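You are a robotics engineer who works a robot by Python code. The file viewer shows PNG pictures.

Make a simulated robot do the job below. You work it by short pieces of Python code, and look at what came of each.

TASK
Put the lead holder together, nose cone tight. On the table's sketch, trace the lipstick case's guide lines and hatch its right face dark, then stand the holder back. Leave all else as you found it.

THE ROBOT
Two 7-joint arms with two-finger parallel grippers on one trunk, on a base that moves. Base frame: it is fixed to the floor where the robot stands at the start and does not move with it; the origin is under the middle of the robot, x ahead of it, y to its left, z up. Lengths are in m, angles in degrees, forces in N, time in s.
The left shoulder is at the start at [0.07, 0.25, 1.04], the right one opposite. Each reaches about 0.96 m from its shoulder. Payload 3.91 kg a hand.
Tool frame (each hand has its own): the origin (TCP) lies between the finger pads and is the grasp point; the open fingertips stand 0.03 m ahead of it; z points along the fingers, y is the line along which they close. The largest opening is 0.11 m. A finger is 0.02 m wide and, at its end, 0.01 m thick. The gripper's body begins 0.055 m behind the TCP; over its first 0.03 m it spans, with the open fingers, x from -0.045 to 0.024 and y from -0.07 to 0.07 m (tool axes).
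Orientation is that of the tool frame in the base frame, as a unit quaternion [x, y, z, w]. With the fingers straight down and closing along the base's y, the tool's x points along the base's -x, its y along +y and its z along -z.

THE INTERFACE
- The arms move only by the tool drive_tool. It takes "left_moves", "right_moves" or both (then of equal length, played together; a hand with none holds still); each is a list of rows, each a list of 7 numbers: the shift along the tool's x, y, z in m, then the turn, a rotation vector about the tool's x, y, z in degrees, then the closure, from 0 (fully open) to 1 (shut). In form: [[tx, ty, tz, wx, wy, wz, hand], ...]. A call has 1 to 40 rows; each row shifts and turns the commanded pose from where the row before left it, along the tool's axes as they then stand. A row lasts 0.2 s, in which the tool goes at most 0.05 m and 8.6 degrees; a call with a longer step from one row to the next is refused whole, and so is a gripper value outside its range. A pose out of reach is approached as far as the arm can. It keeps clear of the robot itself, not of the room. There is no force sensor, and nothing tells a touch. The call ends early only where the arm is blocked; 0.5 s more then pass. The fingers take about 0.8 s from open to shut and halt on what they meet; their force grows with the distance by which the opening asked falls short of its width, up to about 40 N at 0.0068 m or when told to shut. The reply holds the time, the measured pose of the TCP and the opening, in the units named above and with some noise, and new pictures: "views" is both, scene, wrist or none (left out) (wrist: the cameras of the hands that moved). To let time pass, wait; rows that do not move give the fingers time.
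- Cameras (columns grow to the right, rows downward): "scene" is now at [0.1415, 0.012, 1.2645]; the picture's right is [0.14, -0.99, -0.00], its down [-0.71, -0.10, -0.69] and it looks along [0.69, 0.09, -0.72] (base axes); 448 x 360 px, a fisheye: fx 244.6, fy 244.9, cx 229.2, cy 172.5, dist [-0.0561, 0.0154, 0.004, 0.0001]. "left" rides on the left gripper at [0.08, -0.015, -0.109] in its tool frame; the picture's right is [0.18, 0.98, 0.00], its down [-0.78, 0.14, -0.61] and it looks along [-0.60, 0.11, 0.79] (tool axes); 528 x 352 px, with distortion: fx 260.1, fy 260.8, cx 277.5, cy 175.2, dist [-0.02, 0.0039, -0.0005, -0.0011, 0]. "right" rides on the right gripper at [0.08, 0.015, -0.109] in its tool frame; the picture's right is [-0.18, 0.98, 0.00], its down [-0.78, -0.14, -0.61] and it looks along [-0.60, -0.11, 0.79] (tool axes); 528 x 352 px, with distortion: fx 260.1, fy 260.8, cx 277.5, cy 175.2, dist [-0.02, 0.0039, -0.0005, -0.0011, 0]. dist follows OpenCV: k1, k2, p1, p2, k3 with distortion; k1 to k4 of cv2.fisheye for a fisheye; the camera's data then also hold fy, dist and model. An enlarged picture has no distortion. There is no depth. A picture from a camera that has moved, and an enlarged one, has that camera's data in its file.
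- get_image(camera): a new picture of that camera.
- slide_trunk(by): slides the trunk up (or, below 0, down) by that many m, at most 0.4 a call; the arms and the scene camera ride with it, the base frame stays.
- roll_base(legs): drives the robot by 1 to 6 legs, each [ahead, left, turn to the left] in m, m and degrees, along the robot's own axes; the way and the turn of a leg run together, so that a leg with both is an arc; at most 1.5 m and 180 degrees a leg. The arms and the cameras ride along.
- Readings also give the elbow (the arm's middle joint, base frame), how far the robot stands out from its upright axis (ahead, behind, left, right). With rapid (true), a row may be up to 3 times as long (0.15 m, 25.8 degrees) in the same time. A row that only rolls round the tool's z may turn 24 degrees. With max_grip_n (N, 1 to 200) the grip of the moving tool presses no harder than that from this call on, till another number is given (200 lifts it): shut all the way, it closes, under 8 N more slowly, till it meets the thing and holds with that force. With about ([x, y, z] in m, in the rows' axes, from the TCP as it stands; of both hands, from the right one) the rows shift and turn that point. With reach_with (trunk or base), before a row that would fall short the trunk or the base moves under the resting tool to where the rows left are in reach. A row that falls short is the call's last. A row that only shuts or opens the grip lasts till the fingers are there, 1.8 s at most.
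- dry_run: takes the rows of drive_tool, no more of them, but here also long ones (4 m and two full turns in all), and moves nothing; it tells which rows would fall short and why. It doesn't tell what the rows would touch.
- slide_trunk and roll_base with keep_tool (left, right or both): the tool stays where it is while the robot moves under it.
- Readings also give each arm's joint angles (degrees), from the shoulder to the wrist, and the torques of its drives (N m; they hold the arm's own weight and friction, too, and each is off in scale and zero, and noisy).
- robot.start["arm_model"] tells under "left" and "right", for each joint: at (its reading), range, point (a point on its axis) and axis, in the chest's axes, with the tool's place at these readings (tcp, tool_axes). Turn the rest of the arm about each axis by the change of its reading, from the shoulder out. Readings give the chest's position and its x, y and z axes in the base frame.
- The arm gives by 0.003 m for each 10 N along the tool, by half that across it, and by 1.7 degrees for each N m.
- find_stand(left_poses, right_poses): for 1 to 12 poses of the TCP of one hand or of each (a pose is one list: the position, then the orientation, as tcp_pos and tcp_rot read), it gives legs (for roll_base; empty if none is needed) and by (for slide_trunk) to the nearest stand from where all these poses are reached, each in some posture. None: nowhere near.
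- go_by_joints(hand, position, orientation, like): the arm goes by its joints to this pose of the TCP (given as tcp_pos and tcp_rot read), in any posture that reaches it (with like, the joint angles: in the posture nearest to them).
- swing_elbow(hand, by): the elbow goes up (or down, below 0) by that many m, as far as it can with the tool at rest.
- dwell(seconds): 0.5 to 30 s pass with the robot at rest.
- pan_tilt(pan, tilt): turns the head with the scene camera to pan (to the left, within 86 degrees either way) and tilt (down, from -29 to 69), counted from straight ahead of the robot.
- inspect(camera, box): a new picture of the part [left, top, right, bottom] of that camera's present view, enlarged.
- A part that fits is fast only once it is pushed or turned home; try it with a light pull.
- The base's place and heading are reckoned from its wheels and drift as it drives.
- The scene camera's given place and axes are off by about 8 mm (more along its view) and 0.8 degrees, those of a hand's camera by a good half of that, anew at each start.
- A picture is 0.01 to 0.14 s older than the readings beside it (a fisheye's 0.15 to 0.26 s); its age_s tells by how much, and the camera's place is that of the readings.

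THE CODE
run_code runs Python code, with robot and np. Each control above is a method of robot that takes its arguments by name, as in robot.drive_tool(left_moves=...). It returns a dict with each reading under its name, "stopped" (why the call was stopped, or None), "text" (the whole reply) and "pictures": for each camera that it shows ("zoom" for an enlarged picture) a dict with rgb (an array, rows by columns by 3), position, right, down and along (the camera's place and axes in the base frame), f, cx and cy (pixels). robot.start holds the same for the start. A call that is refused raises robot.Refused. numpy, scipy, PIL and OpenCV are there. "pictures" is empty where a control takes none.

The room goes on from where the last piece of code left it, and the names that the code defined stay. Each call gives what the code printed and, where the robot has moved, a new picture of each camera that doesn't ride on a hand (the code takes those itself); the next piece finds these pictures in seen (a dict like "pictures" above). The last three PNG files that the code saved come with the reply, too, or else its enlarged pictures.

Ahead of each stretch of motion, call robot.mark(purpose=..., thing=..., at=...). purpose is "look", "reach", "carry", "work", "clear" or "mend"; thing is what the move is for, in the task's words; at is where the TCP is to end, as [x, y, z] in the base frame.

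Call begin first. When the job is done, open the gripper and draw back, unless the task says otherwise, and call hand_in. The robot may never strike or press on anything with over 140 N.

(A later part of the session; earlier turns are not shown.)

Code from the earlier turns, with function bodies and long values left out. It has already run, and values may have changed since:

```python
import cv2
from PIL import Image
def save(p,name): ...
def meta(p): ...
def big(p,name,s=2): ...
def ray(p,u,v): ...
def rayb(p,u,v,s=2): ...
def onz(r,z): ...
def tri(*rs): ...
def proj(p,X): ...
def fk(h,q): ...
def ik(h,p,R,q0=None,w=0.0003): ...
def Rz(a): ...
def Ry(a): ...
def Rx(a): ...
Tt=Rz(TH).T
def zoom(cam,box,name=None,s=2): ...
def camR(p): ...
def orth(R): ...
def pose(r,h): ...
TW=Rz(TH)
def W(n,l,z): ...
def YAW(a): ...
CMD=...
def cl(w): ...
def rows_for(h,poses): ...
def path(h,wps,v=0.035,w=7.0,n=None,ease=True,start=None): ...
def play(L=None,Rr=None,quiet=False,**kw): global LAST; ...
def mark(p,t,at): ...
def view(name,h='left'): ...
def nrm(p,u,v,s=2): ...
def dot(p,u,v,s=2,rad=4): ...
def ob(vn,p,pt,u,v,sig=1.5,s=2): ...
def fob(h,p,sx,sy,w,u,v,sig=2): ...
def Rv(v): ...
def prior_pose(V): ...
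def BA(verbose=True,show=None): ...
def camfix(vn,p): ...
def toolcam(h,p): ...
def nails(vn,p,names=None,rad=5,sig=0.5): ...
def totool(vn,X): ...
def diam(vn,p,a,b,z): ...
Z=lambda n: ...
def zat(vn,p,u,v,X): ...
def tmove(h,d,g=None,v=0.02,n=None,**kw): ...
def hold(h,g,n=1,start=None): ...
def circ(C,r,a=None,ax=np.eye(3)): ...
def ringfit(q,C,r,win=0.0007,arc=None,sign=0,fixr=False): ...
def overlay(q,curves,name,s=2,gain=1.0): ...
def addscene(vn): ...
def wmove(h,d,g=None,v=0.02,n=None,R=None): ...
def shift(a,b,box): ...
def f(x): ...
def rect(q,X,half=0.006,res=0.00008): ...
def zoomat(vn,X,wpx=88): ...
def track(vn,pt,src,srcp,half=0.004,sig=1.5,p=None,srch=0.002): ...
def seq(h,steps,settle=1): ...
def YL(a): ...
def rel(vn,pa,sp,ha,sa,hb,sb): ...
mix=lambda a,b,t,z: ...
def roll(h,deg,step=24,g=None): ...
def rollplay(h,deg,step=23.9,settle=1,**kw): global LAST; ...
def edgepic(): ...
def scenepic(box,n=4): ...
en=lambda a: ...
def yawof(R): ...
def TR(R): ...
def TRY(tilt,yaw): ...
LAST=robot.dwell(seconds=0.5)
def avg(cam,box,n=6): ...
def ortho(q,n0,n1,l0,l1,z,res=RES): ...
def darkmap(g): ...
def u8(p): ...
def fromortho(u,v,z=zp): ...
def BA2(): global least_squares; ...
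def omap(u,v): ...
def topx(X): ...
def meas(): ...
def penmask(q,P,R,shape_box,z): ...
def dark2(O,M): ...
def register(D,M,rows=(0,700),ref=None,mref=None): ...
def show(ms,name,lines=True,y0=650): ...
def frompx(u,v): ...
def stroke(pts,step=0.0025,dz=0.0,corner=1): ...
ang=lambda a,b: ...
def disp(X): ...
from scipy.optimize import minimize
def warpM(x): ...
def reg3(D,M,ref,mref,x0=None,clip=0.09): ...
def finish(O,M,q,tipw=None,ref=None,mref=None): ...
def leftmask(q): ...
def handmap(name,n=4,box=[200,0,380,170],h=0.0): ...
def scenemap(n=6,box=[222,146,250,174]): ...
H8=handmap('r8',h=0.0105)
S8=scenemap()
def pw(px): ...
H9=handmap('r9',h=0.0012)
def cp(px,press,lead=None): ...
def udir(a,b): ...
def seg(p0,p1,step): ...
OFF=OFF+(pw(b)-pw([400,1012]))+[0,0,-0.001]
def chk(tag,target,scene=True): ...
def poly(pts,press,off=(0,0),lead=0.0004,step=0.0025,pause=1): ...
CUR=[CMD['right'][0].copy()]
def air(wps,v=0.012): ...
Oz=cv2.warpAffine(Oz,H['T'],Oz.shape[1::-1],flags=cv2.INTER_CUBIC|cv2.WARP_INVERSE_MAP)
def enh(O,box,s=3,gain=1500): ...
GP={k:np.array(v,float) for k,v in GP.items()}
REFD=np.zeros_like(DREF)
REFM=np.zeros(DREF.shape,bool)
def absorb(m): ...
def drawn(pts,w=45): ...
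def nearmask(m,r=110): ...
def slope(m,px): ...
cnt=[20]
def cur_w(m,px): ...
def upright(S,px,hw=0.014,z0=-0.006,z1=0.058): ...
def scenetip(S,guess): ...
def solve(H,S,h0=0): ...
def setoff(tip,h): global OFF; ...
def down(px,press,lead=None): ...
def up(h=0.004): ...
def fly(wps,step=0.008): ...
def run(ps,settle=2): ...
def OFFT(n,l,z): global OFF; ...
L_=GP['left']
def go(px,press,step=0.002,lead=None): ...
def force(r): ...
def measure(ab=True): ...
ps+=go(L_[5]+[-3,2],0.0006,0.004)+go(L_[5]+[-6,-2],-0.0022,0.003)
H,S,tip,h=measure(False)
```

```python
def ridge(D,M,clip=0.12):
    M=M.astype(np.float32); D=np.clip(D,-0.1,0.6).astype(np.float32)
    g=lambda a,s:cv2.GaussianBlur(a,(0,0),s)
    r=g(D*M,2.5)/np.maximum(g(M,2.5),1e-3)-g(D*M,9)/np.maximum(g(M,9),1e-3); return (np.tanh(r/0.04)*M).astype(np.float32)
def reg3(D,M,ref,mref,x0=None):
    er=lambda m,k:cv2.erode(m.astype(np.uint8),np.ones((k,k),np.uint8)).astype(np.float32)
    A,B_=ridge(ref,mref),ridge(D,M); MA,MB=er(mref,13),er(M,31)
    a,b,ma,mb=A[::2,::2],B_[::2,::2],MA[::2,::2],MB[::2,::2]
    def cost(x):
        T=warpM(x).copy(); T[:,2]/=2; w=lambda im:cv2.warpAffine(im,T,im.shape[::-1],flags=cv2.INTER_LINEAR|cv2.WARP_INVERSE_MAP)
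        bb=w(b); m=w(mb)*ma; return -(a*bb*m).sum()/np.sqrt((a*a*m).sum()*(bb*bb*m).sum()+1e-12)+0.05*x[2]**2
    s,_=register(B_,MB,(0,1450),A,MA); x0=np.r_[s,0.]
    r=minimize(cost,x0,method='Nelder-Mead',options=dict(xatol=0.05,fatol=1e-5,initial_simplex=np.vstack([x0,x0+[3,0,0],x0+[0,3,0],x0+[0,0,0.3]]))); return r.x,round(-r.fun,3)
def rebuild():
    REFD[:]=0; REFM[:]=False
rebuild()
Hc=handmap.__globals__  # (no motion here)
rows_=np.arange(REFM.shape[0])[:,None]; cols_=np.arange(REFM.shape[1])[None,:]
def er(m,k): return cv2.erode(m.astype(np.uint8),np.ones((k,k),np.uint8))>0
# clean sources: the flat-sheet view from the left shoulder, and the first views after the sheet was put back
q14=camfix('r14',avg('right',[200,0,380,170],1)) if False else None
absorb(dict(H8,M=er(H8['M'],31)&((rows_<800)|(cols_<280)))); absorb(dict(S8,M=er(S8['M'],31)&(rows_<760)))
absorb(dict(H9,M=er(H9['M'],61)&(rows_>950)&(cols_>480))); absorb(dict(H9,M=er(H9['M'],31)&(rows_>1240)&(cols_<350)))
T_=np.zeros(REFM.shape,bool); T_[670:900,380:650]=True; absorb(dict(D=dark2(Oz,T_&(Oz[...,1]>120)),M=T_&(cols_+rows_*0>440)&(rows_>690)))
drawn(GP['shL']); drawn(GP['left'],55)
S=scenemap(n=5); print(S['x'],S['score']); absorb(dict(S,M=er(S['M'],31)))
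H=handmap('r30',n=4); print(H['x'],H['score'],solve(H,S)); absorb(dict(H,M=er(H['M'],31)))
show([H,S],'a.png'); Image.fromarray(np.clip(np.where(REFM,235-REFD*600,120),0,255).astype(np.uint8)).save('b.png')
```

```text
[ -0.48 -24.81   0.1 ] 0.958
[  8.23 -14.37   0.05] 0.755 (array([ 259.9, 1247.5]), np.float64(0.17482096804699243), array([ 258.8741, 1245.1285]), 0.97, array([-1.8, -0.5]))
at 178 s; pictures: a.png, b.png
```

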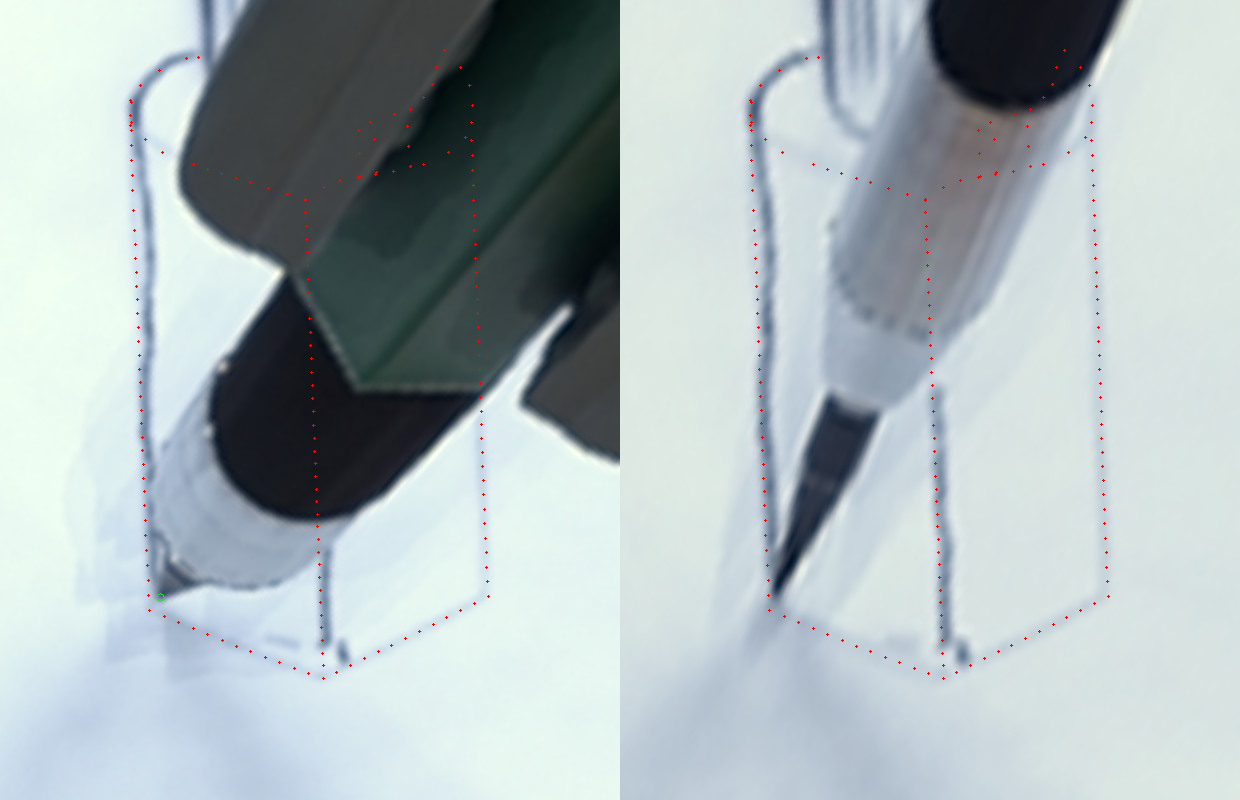

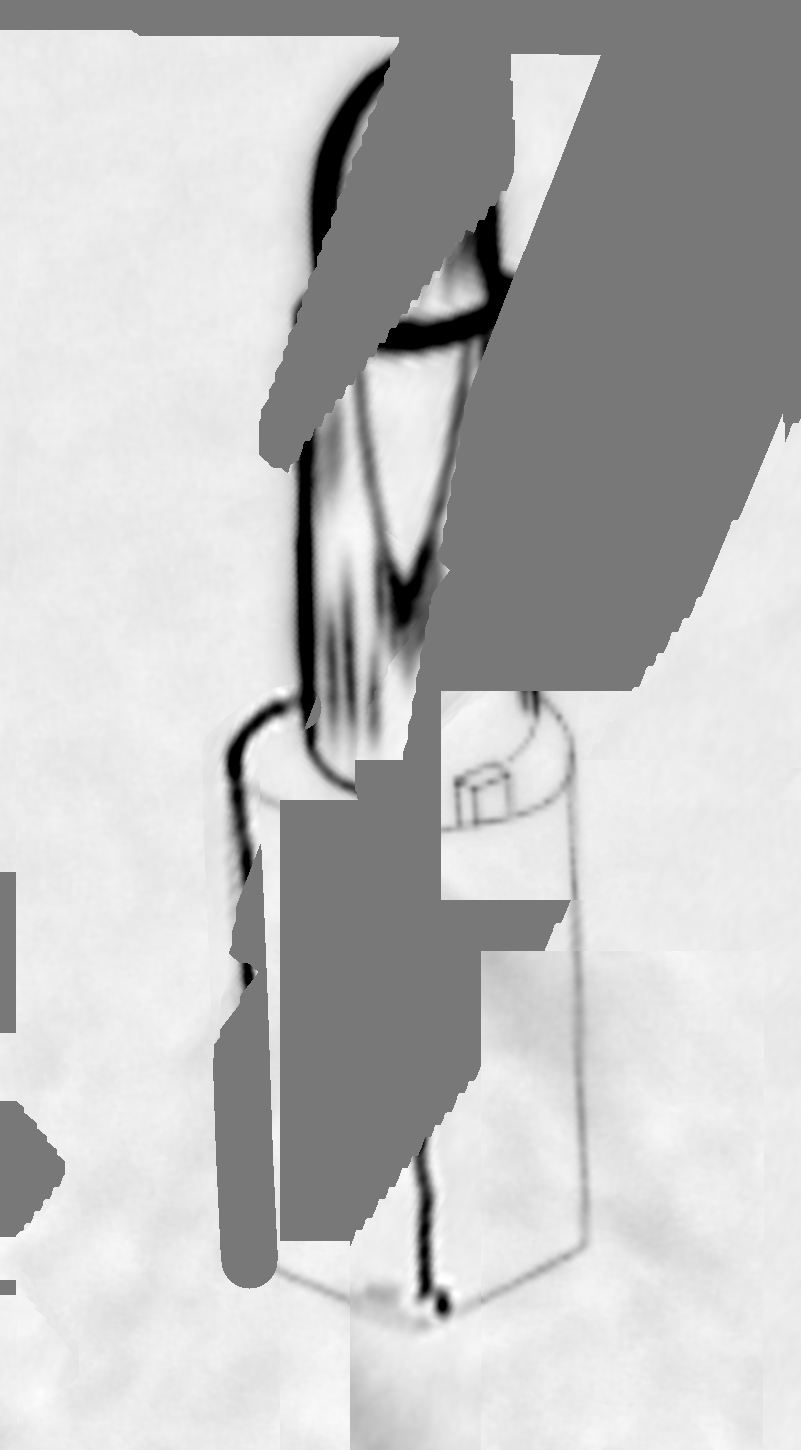

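```python
import inspect as _i
H,S,tip,h=measure(ab=False)
show([H,S],'a.png',lines=True,y0=550)
p=robot.get_image(camera='scene')['pictures']['scene']; Image.fromarray(cv2.resize(p['rgb'],None,fx=2,fy=2,interpolation=cv2.INTER_CUBIC)).save('b.png')
p=robot.get_image(camera='right')['pictures']['right']; Image.fromarray(cv2.resize(p['rgb'],None,fx=2,fy=2,interpolation=cv2.INTER_CUBIC)).save('c.png')
```

```text
reg [  8.28 -14.33   0.07] 0.751 [ -0.48 -24.88   0.1 ] 0.961 tip [ 260.9 1246.3] h -0.23 0.97 [-1.8 -0.5] F (np.float64(-1.0), np.float64(-0.2))
at 178 s; pictures: a.png, b.png, c.png
```

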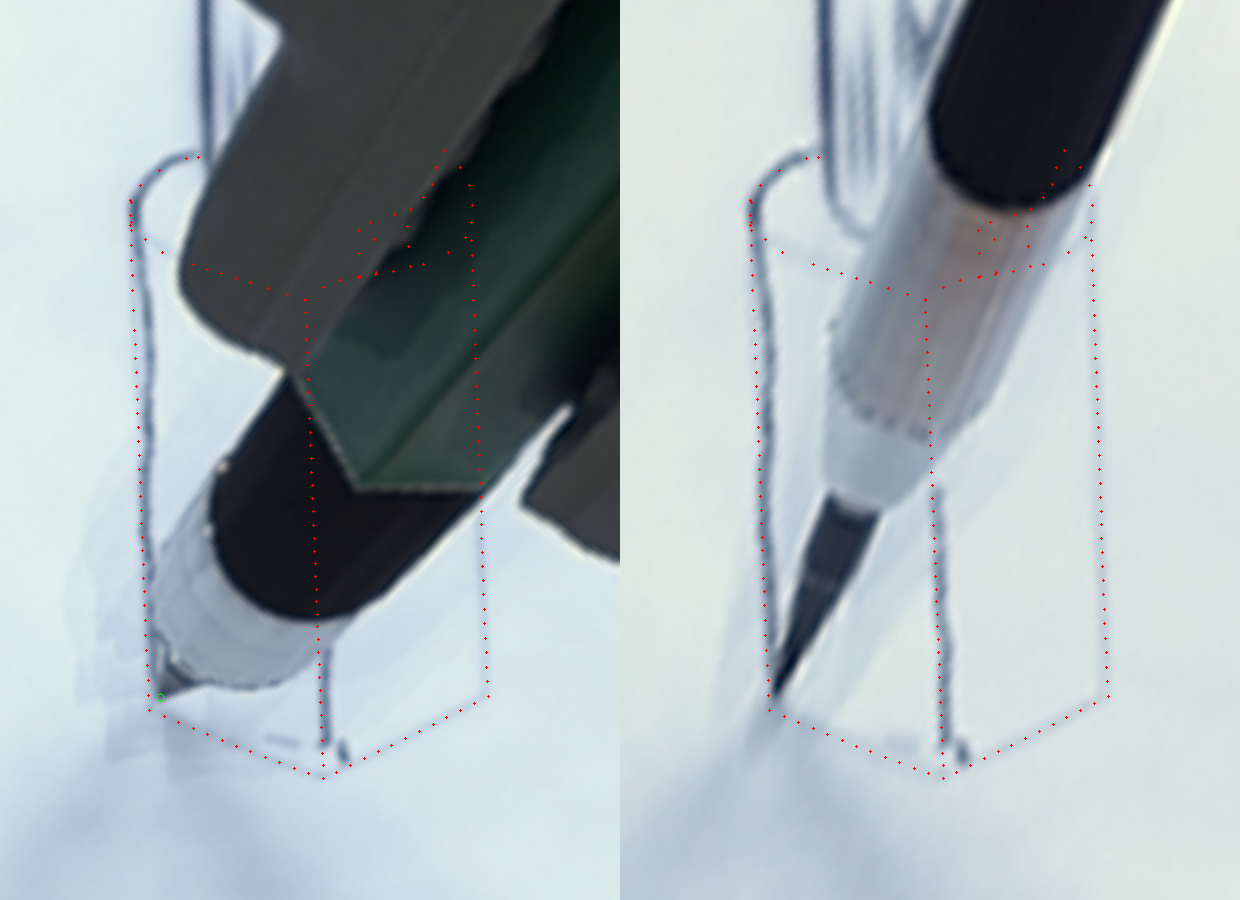

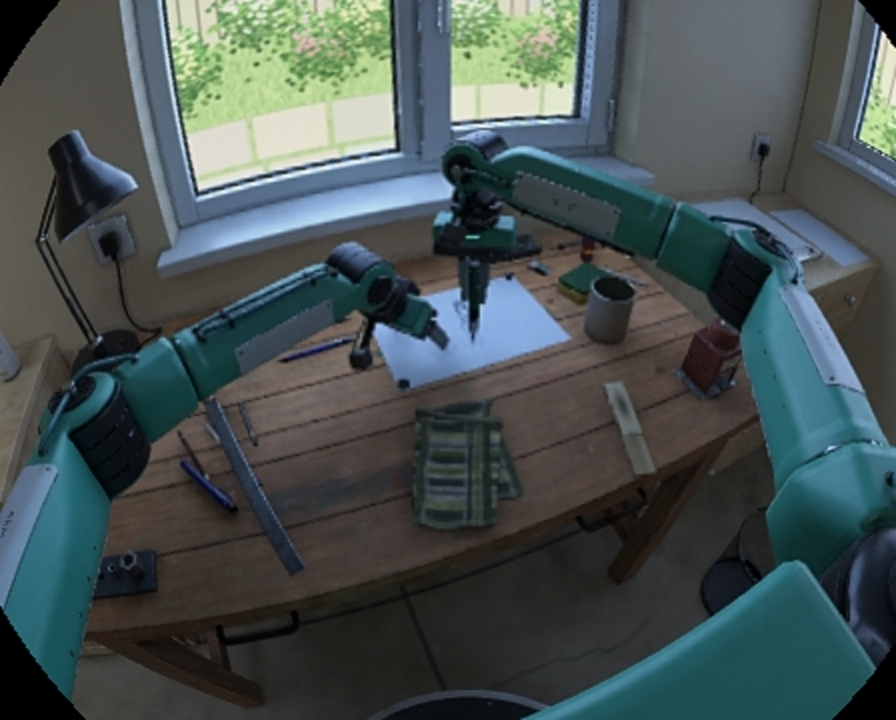

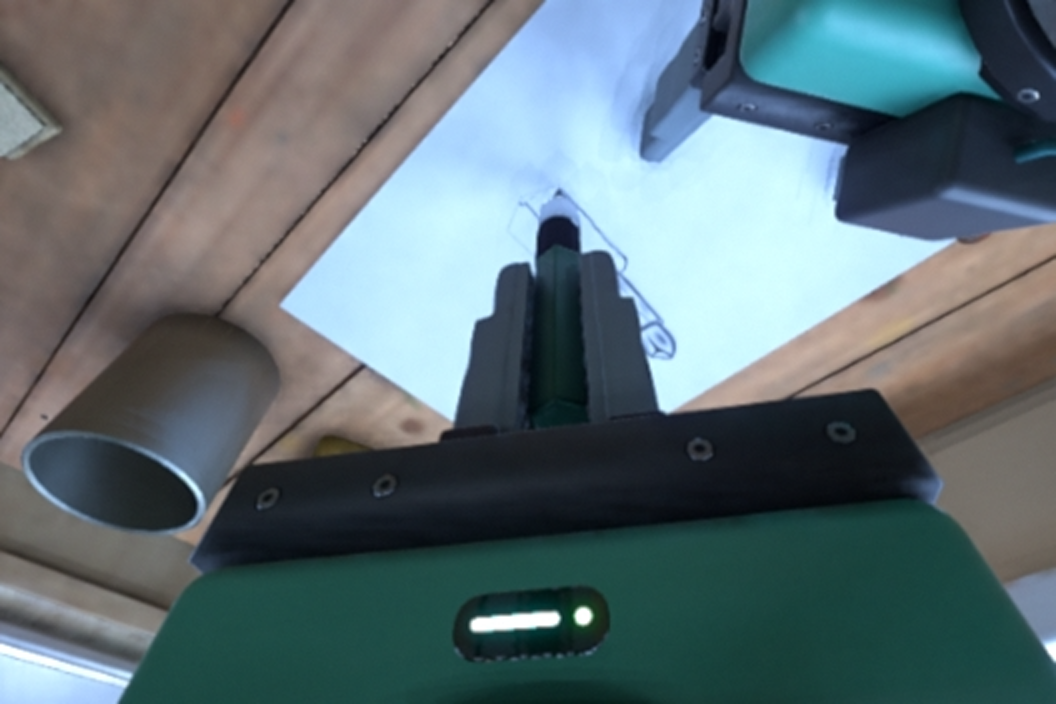

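```python
mark('work','trace bottom guide lines of the lipstick case',cp(GP['botR'][-1],0.001))
r=run(go((233,1270),-0.0026,0.001),2)
H,S,tip,h=measure(ab=False)
```

```text
right t 178.8 T [ 0.9239 -0.384   0.8708] err mm [-1.5 -0.9  0.8] deg [-0.01 -0.11 -0.11] w 0.0146 q [86.1, 38.9, -79.7, 78.7, -94.8, 97.0, -110.3] tq [27.57, 0.55, 8.06, 1.0, 0.01, -0.18, -0.03]
reg [  5.   -16.39   0.  ] 0.725 [ -1.57 -25.13   0.09] 0.955 tip [ 243.  1264.6] h 1.56 0.97 [4.9 1.3] F (np.float64(0.1), np.float64(1.6))
at 179 s; pictures: scene, 616_zoom.png, 617_zoom.png, 618_zoom.png
```

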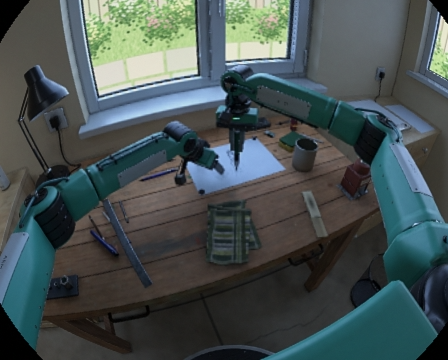

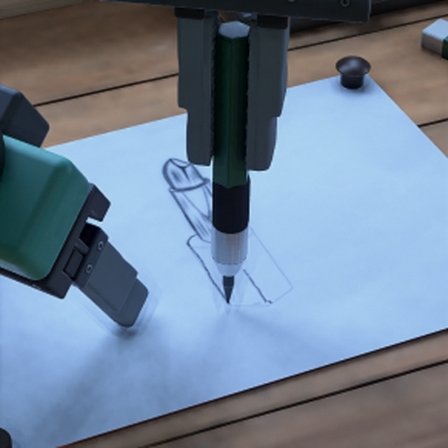

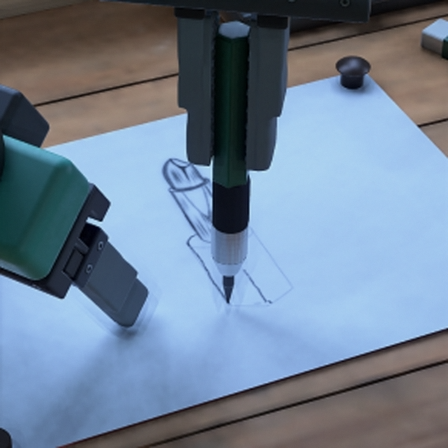

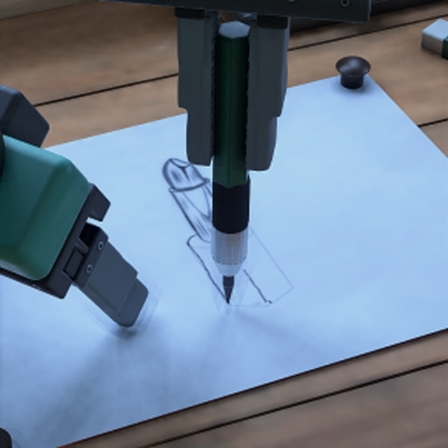

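```python
setoff(tip,h)
ps=down((247,1258),0.0012)+[ ]
ps+=[ps[-1]]
ps+=poly([(247,1258),(336,1296)],0.0012,lead=0.0006,step=0.002,pause=0)
r=run(ps,2)
H,S,tip,h=measure(ab=False); show([H,S],'a.png',True,1000)
```

```text
OFF [  2.    1.3 116.6]
right t 181.1 T [ 0.9203 -0.3942  0.8663] err mm [-1.8 -1.2 -0.9] deg [-0.01 -0.11 -0.11] w 0.0146 q [85.8, 40.1, -79.6, 79.4, -94.8, 96.7, -110.8] tq [26.46, -0.08, 7.6, 0.95, -0.01, 0.13, -0.04]
reg [ 11.07 -11.25  -0.02] 0.742 [ -0.94 -26.86   0.04] 0.962 tip [ 334.4 1288.5] h -0.86 0.98 [1.5 0.4] F (np.float64(1.4), np.float64(3.2))
at 181 s; pictures: scene, a.png
```

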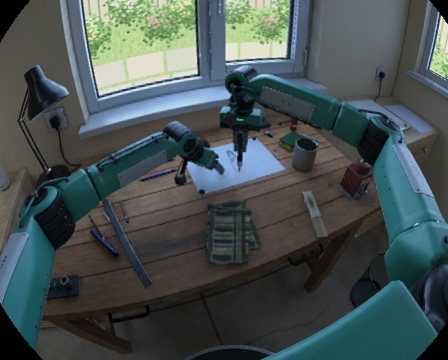

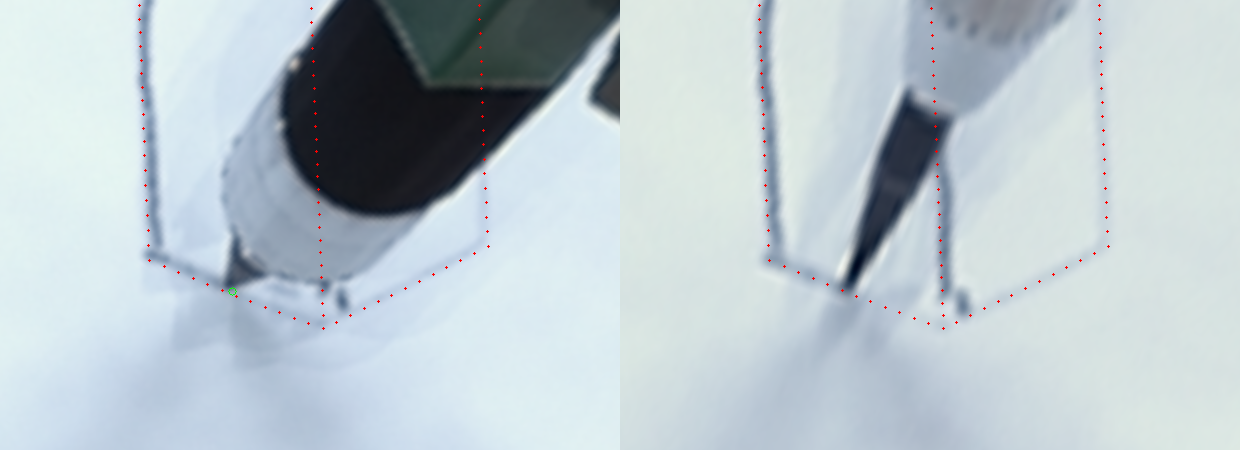

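```python
ps=poly([(336,1296),(422.5,1328.5)],0.0015,off=(3,5),lead=0.0006,step=0.002,pause=0)
r=run(ps,2)
H,S,tip,h=measure(ab=False); show([H,S],'a.png',True,1000)
```

```text
right t 182.8 T [ 0.9162 -0.403   0.8688] err mm [-2.2 -1.   1.9] deg [-0.02 -0.23 -0.11] w 0.0146 q [85.6, 41.3, -79.5, 80.3, -94.7, 96.7, -111.1] tq [25.6, 0.55, 7.5, 0.64, 0.01, 0.16, -0.02]
reg [  8.91 -11.71  -0.09] 0.945 [  0.56 -26.53   0.  ] 0.95 tip [ 417.8 1334.4] h -0.24 0.98 [-0.8 -0.3] F (np.float64(2.4), np.float64(3.7))
at 183 s; pictures: scene, a.png
```

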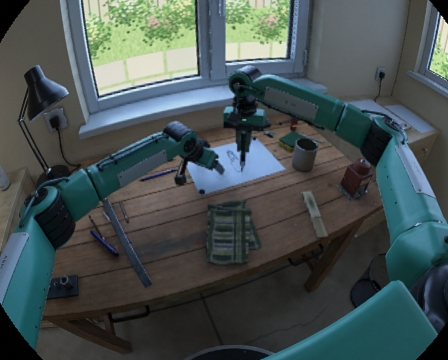

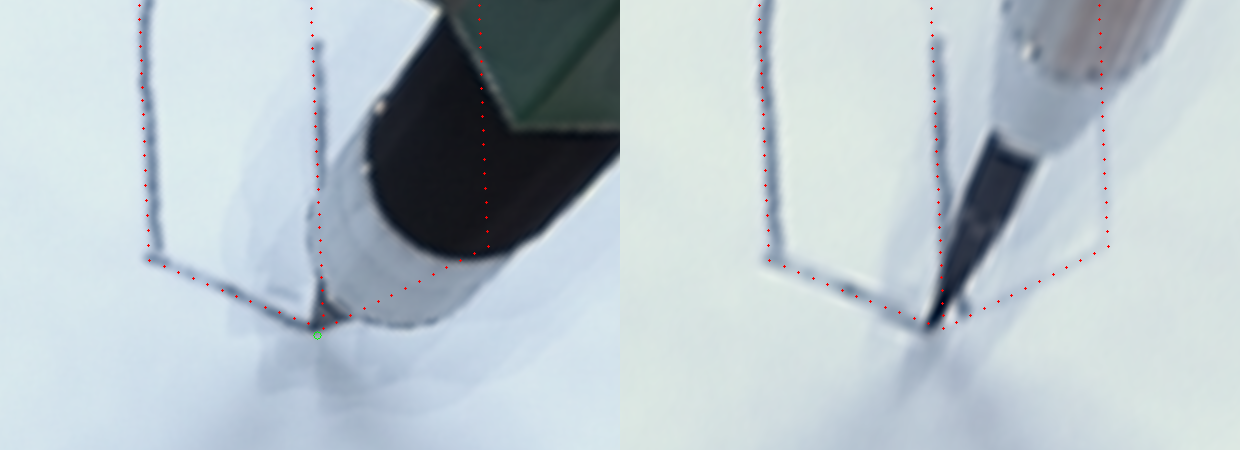

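```python
ps=poly([(422.5,1328.5),(505,1288)],0.0016,off=(8,-6),lead=0.0006,step=0.002,pause=0)
r=run(ps,2)
H,S,tip,h=measure(ab=False); show([H,S],'a.png',True,1000)
```

```text
right t 184.5 T [ 0.9219 -0.4117  0.8682] err mm [-2.2 -1.1  1.4] deg [ 0.25  0.21 -0.11] w 0.0146 q [85.7, 41.4, -79.4, 78.7, -94.7, 96.8, -112.8] tq [25.78, 1.26, 7.35, 0.84, -0.32, -0.06, -0.04]
reg [ 14.18 -15.6   -0.14] 0.934 [  2.18 -30.73  -0.09] 0.93 tip [ 500.3 1287.9] h -0.57 0.98 [1.8 0.6] F (np.float64(2.5), np.float64(3.8))
at 185 s; pictures: scene, a.png
```

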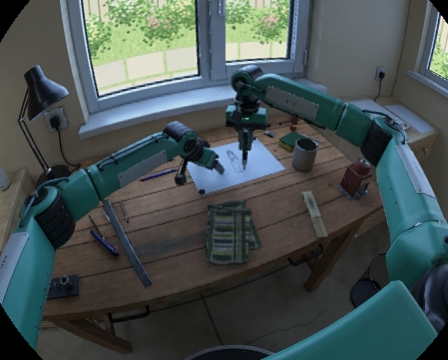

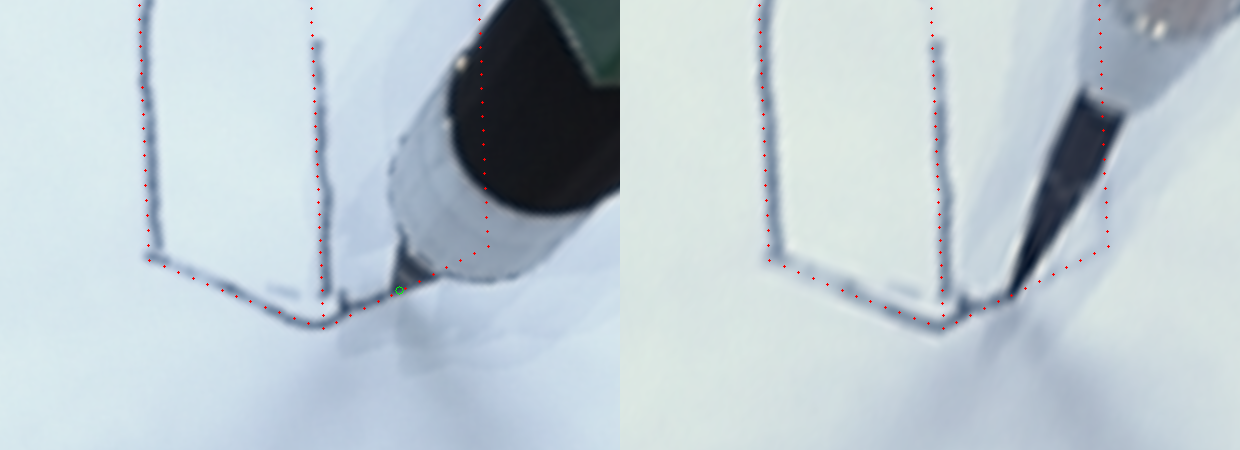

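```python
ps=poly([(505,1288),(587.5,1246)],0.0016,off=(12,-6),lead=0.0006,step=0.002,pause=1)
r=run(ps,1)
H,S,tip,h=measure(ab=False); show([H,S],'a.png',True,1000)
```

```text
right t 186.2 T [ 0.9281 -0.4192  0.8683] err mm [-0.2  0.   1.5] deg [ 0.12  0.1  -0.11] w 0.0146 q [85.8, 41.6, -79.4, 77.4, -94.8, 96.7, -114.3] tq [26.05, 0.69, 7.4, 0.73, -0.34, 0.02, 0.0]
reg [  8.11 -27.39  -0.21] 0.919 [  1.66 -32.92  -0.17] 0.915 tip [ 591.5 1243.7] h -0.3 0.99 [2.9 1. ] F (np.float64(2.5), np.float64(3.4))
at 186 s; pictures: scene, a.png
```

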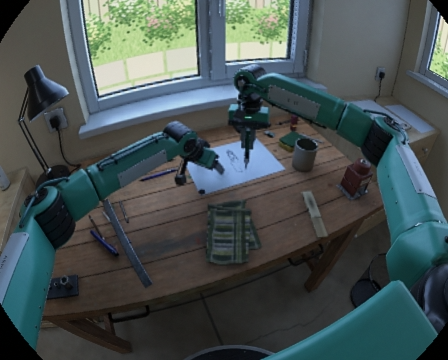

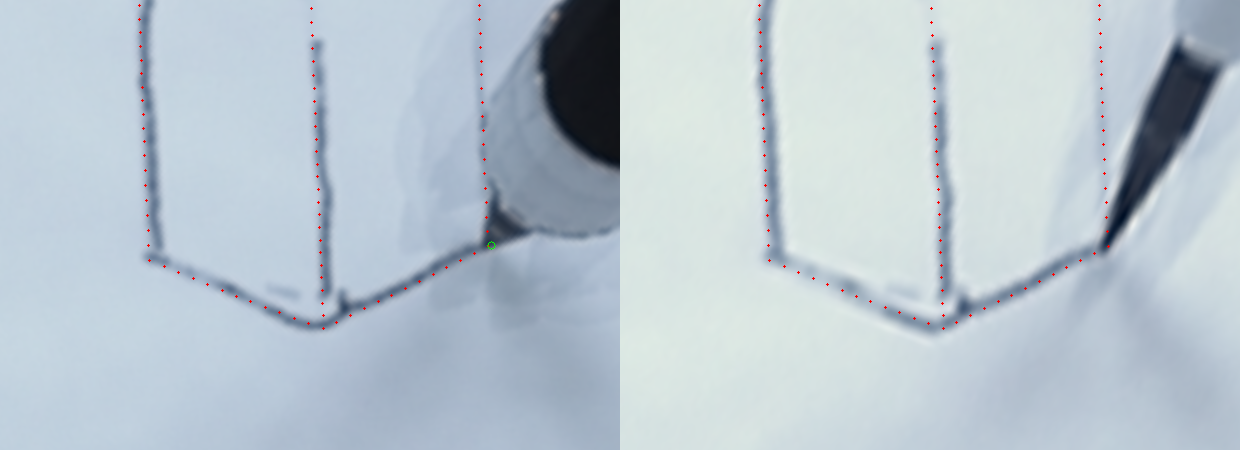

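```python
drawn(np.vstack([GP['botL'],GP['botR']]))
mark('work','trace right guide line of the lipstick case',cp(GP['right'][0],0.001))
ps=poly([(587.5,1246),(582.5,1130)],0.0016,off=(3,-8),lead=0.0006,step=0.002,pause=0)
r=run(ps,2)
H,S,tip,h=measure(ab=False); show([H,S],'a.png',True,900)
```

```text
right t 188.1 T [ 0.9397 -0.4184  0.8683] err mm [-0.7 -1.1  1.5] deg [-0.09  0.35 -0.11] w 0.0146 q [86.1, 39.7, -79.7, 74.0, -95.2, 96.8, -115.8] tq [24.72, 0.77, 6.63, 0.89, -0.29, -0.57, -0.04]
reg [  0.87 -47.64  -1.2 ] 0.795 [-10.7  -58.89  -1.26] 0.652 tip [ 589.2 1151.9] h -0.36 0.98 [5.8 1.9] F (np.float64(5.2), np.float64(5.1))
at 188 s; pictures: scene, a.png
```

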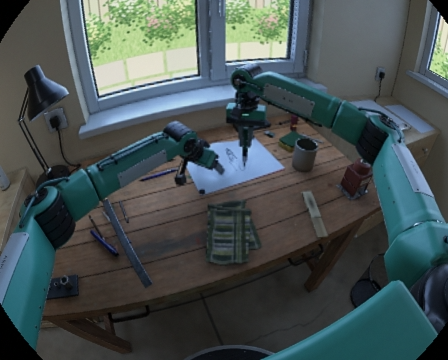

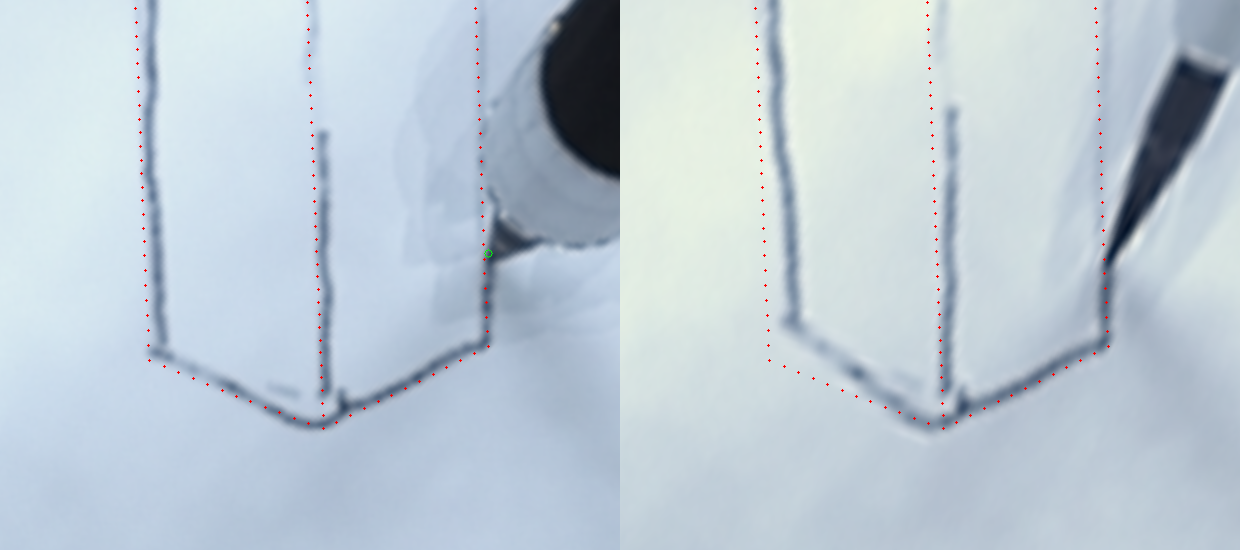

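```python
p=avg('scene',[180,130,290,205],3); Image.fromarray(cv2.resize(u8(p['rgb']) if p['rgb'].dtype!=np.uint8 else p['rgb'],None,fx=2,fy=2,interpolation=cv2.INTER_CUBIC)).save('a.png')
p=robot.get_image(camera='right')['pictures']['right']; Image.fromarray(cv2.resize(p['rgb'],None,fx=2,fy=2,interpolation=cv2.INTER_CUBIC)).save('b.png')
p=robot.get_image(camera='left')['pictures']['left']; Image.fromarray(cv2.resize(p['rgb'],None,fx=2,fy=2,interpolation=cv2.INTER_CUBIC)).save('c.png')
```

```text
Traceback (most recent call last):
  File "code109", line 2, in <module>
    p=avg('scene',[180,130,290,205],3); Image.fromarray(cv2.resize(u8(p['rgb']) if p['rgb'].dtype!=np.uint8 else p['rgb'],None,fx=2,fy=2,interpolation=cv2.INTER_CUBIC)).save('a.png')
                                                                   ~~^^^^^^^^^^
  File "code72", line 1, in u8
    def u8(p): p=dict(p); p['rgb']=np.clip(p['rgb'],0,255).astype(np.uint8); return p
                 ~~~~^^^
ValueError: dictionary update sequence element #0 has length 448; 2 is required
at 188 s; pictures: 665_zoom.png, 666_zoom.png, 667_zoom.png
```

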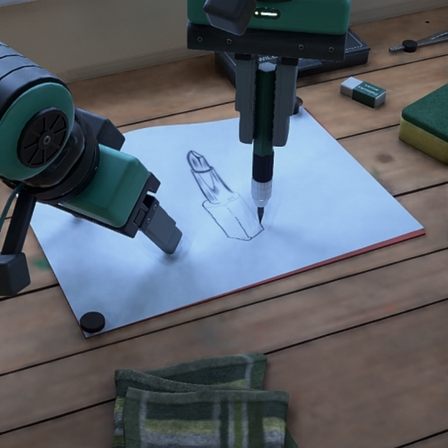

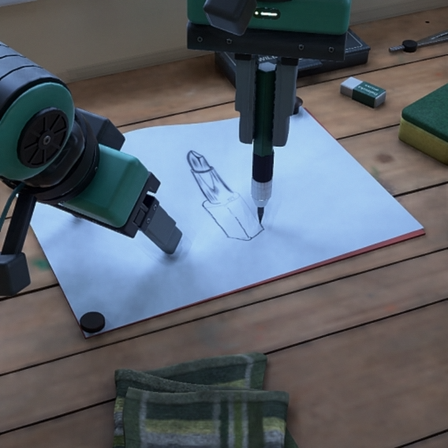

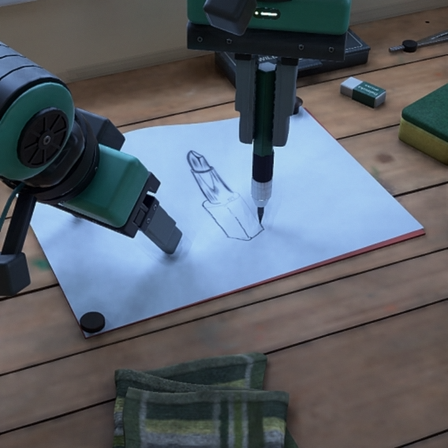

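```python
mark('mend','sketch sheet (let the wave settle)',cp((588,1180),0.0012))
r=run(go((590,1175),0.0012,0.002),2)
H,S,tip,h=measure(ab=False); show([H,S],'a.png',True,900)
p=avg('scene',[180,130,290,205],3); big(u8(p),'b.png') if False else Image.fromarray(cv2.resize(u8(p)['rgb'],None,fx=2,fy=2,interpolation=cv2.INTER_CUBIC)).save('b.png')
```

```text
right t 189.5 T [ 0.9332 -0.4189  0.8673] err mm [-1.3 -1.1  0.1] deg [-0.12 -0.1  -0.27] w 0.0146 q [85.9, 40.6, -79.5, 75.9, -95.2, 96.6, -114.9] tq [25.73, -0.49, 7.41, 1.04, 0.12, 0.03, 0.02]
reg [  7.18 -21.05  -0.28] 0.955 [ -4.5  -35.32  -0.21] 0.957 tip [ 588.4 1174.3] h -0.46 0.99 [4.7 1.6] F (np.float64(3.3), np.float64(3.1))
at 190 s; pictures: scene, a.png, b.png
```

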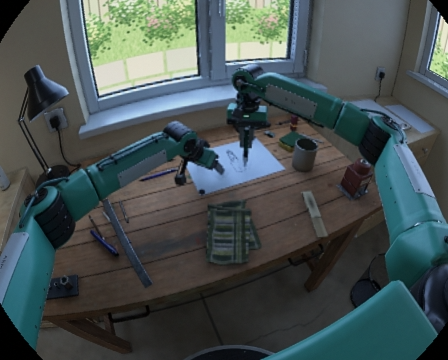

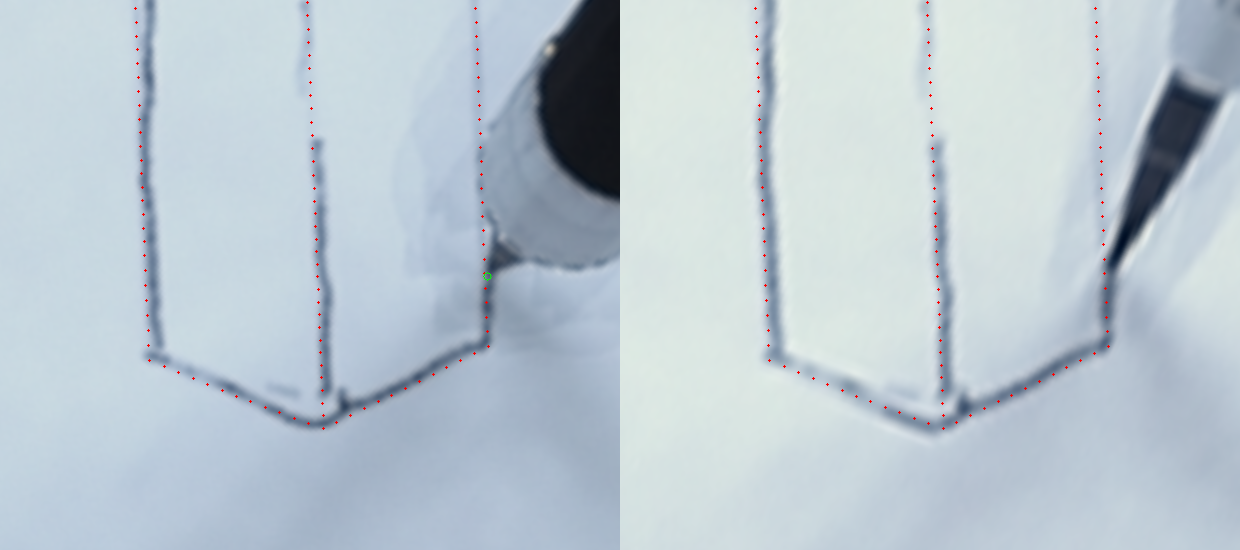

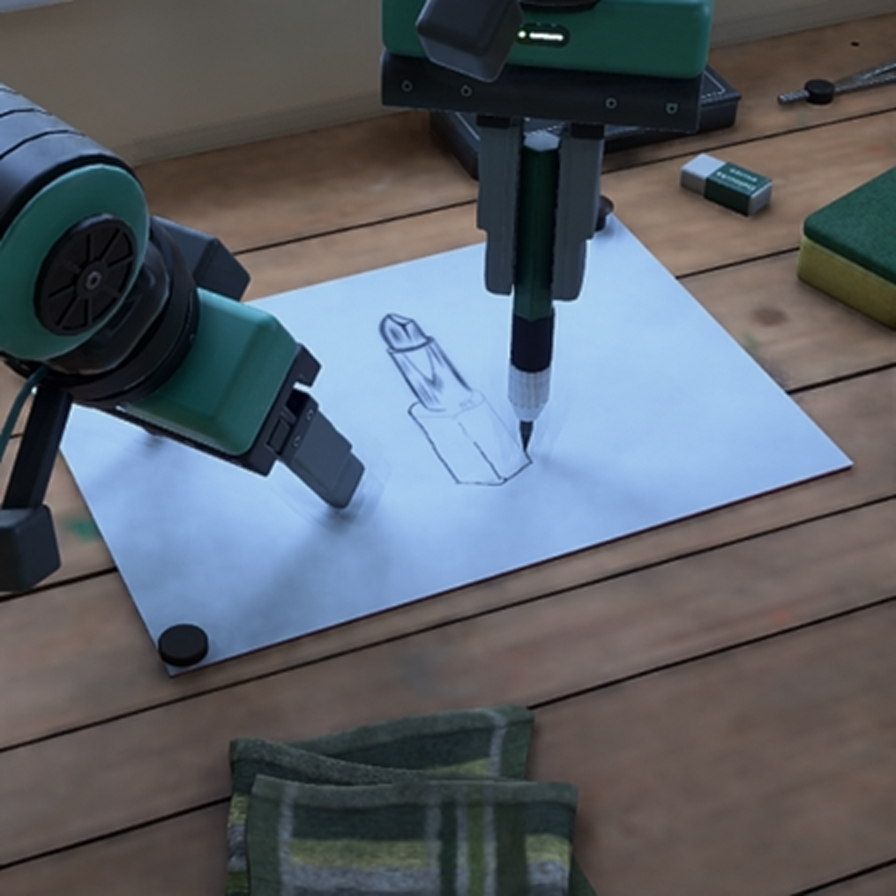

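```python
drawn([(587.5,1246),(586,1155)])
mark('work','trace top guide line of the lipstick case',cp(GP['topR'][-1],0.001))
OFFT(3.0,0.6,115.8)
ps=up(0.005); r=play(None,ps,quiet=True)
r=run(air([((450,1000),0.007),((225,772),0.005),((231,772),0.003)]),2)
H,S,tip,h=measure(ab=False); show([H,S],'a.png',True,600)
```

```text
right t 192.0 T [ 0.9745 -0.3836  0.8686] err mm [-1.2 -1.2 -2. ] deg [-0.11  0.01 -0.27] w 0.0146 q [87.1, 32.3, -80.0, 65.0, -96.0, 96.4, -117.4] tq [29.73, 0.38, 7.92, 1.73, -0.02, -0.18, 0.02]
reg [  8.03 -17.6   -0.16] 0.868 [ -2.68 -33.67  -0.16] 0.866 tip [238.3 771.4] h 1.77 0.96 [5.5 1.3] F (np.float64(0.2), np.float64(-0.6))
at 192 s; pictures: scene, a.png
```

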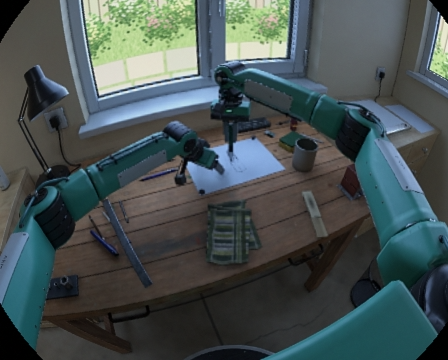

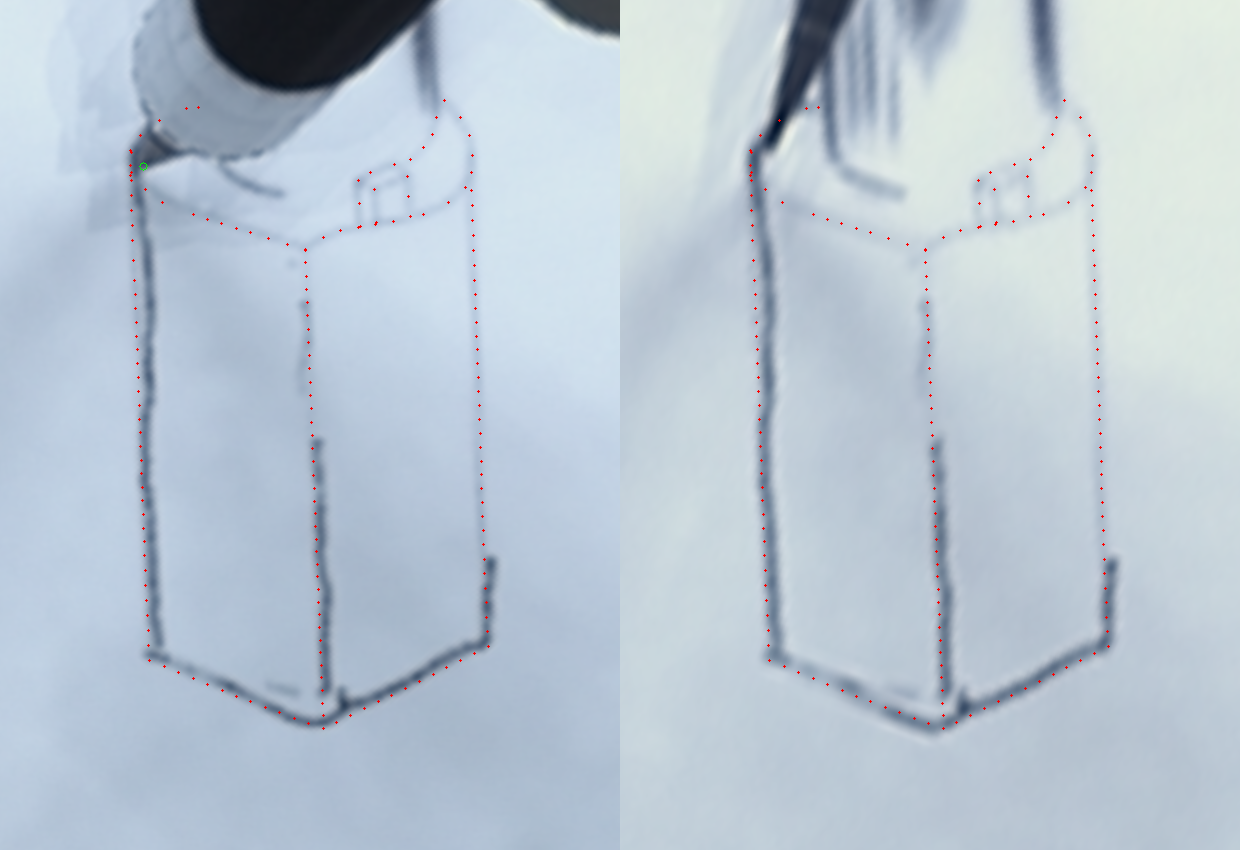

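```python
setoff(tip,h)
ps=down((231,775),0.0012); ps+=[ps[-1]]
ps+=poly([(231,772),(245,789.5),(262.5,802),(292.5,814)],0.0012,off=(0,10),lead=0.0007,step=0.002,pause=0)
r=run(ps,2)
H,S,tip,h=measure(ab=False); show([H,S],'a.png',True,600)
```

```text
OFF [  2.9   1.3 117. ]
right t 194.7 T [ 0.9702 -0.3897  0.8684] err mm [-0.1 -1.2  0.8] deg [ 0.   -0.   -0.27] w 0.0146 q [86.7, 33.5, -79.9, 66.4, -96.0, 96.2, -117.2] tq [27.69, -0.35, 6.67, 1.14, -0.14, 0.02, 0.04]
reg [  6.53 -21.02  -0.11] 0.847 [ -1.1  -31.03  -0.1 ] 0.859 tip [292.3 819. ] h 0.02 0.92 [0.5 0.1] F (np.float64(2.9), np.float64(3.4))
at 195 s; pictures: scene, a.png
```

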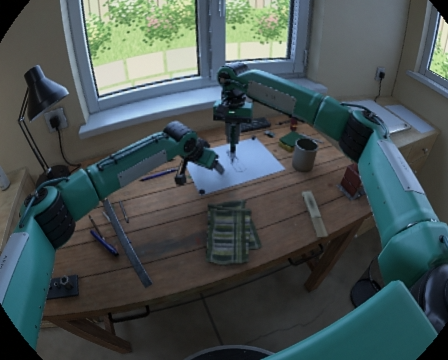

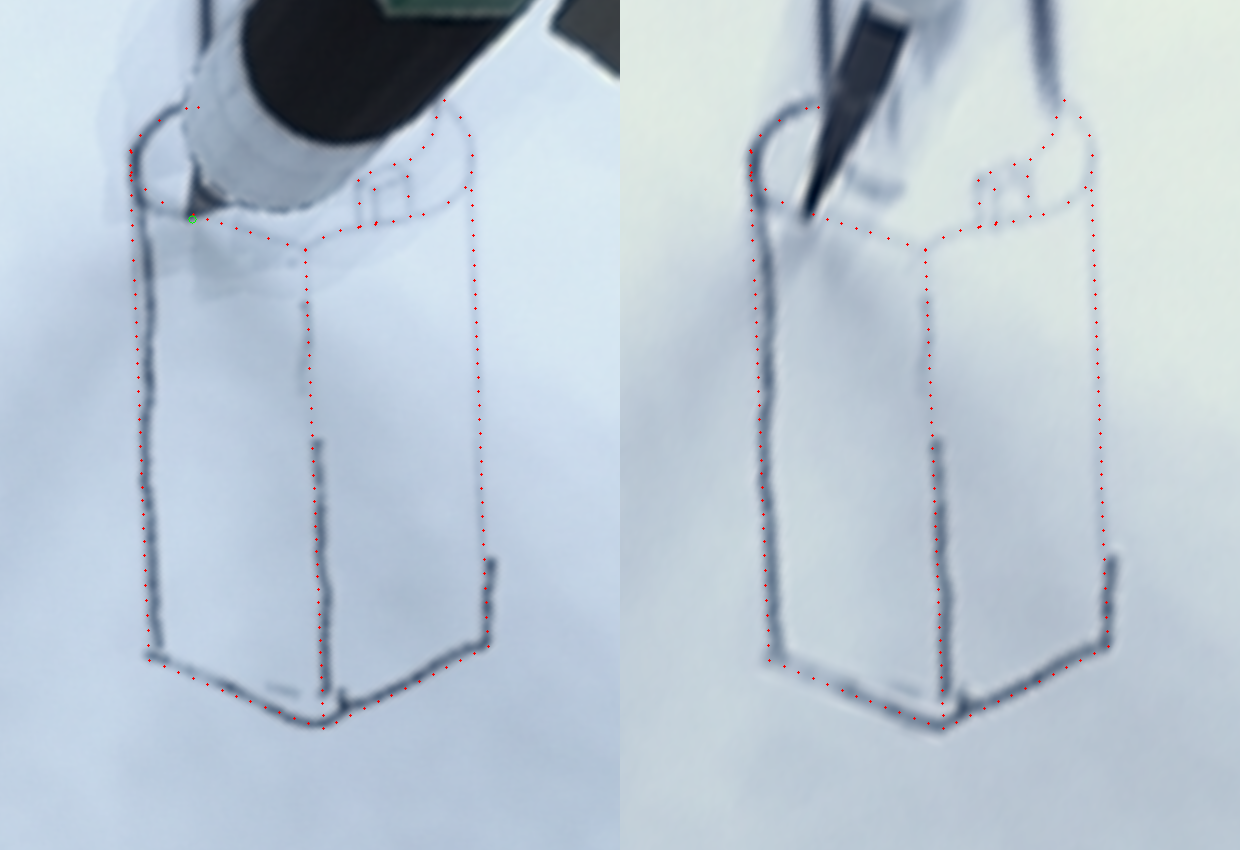

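```python
ps=poly([(292.5,814),(350,832.5),(405,850)],0.0016,off=(3,6),lead=0.0007,step=0.002,pause=0)
r=run(ps,2)
H,S,tip,h=measure(ab=False); show([H,S],'a.png',True,600)
```

```text
right t 196.8 T [ 0.9658 -0.4026  0.8678] err mm [-1.3 -2.6  0.6] deg [ 0.22 -0.13 -0.11] w 0.0146 q [86.6, 35.1, -79.8, 67.5, -95.8, 96.2, -117.7] tq [27.3, 1.14, 6.74, 1.21, -0.2, 0.11, -0.01]
reg [ 16.54 -17.19  -0.12] 0.933 [  0.31 -28.57  -0.05] 0.949 tip [404.9 854.8] h 0.25 0.95 [-6.1 -1.8] F (np.float64(3.2), np.float64(3.4))
at 197 s; pictures: scene, a.png
```

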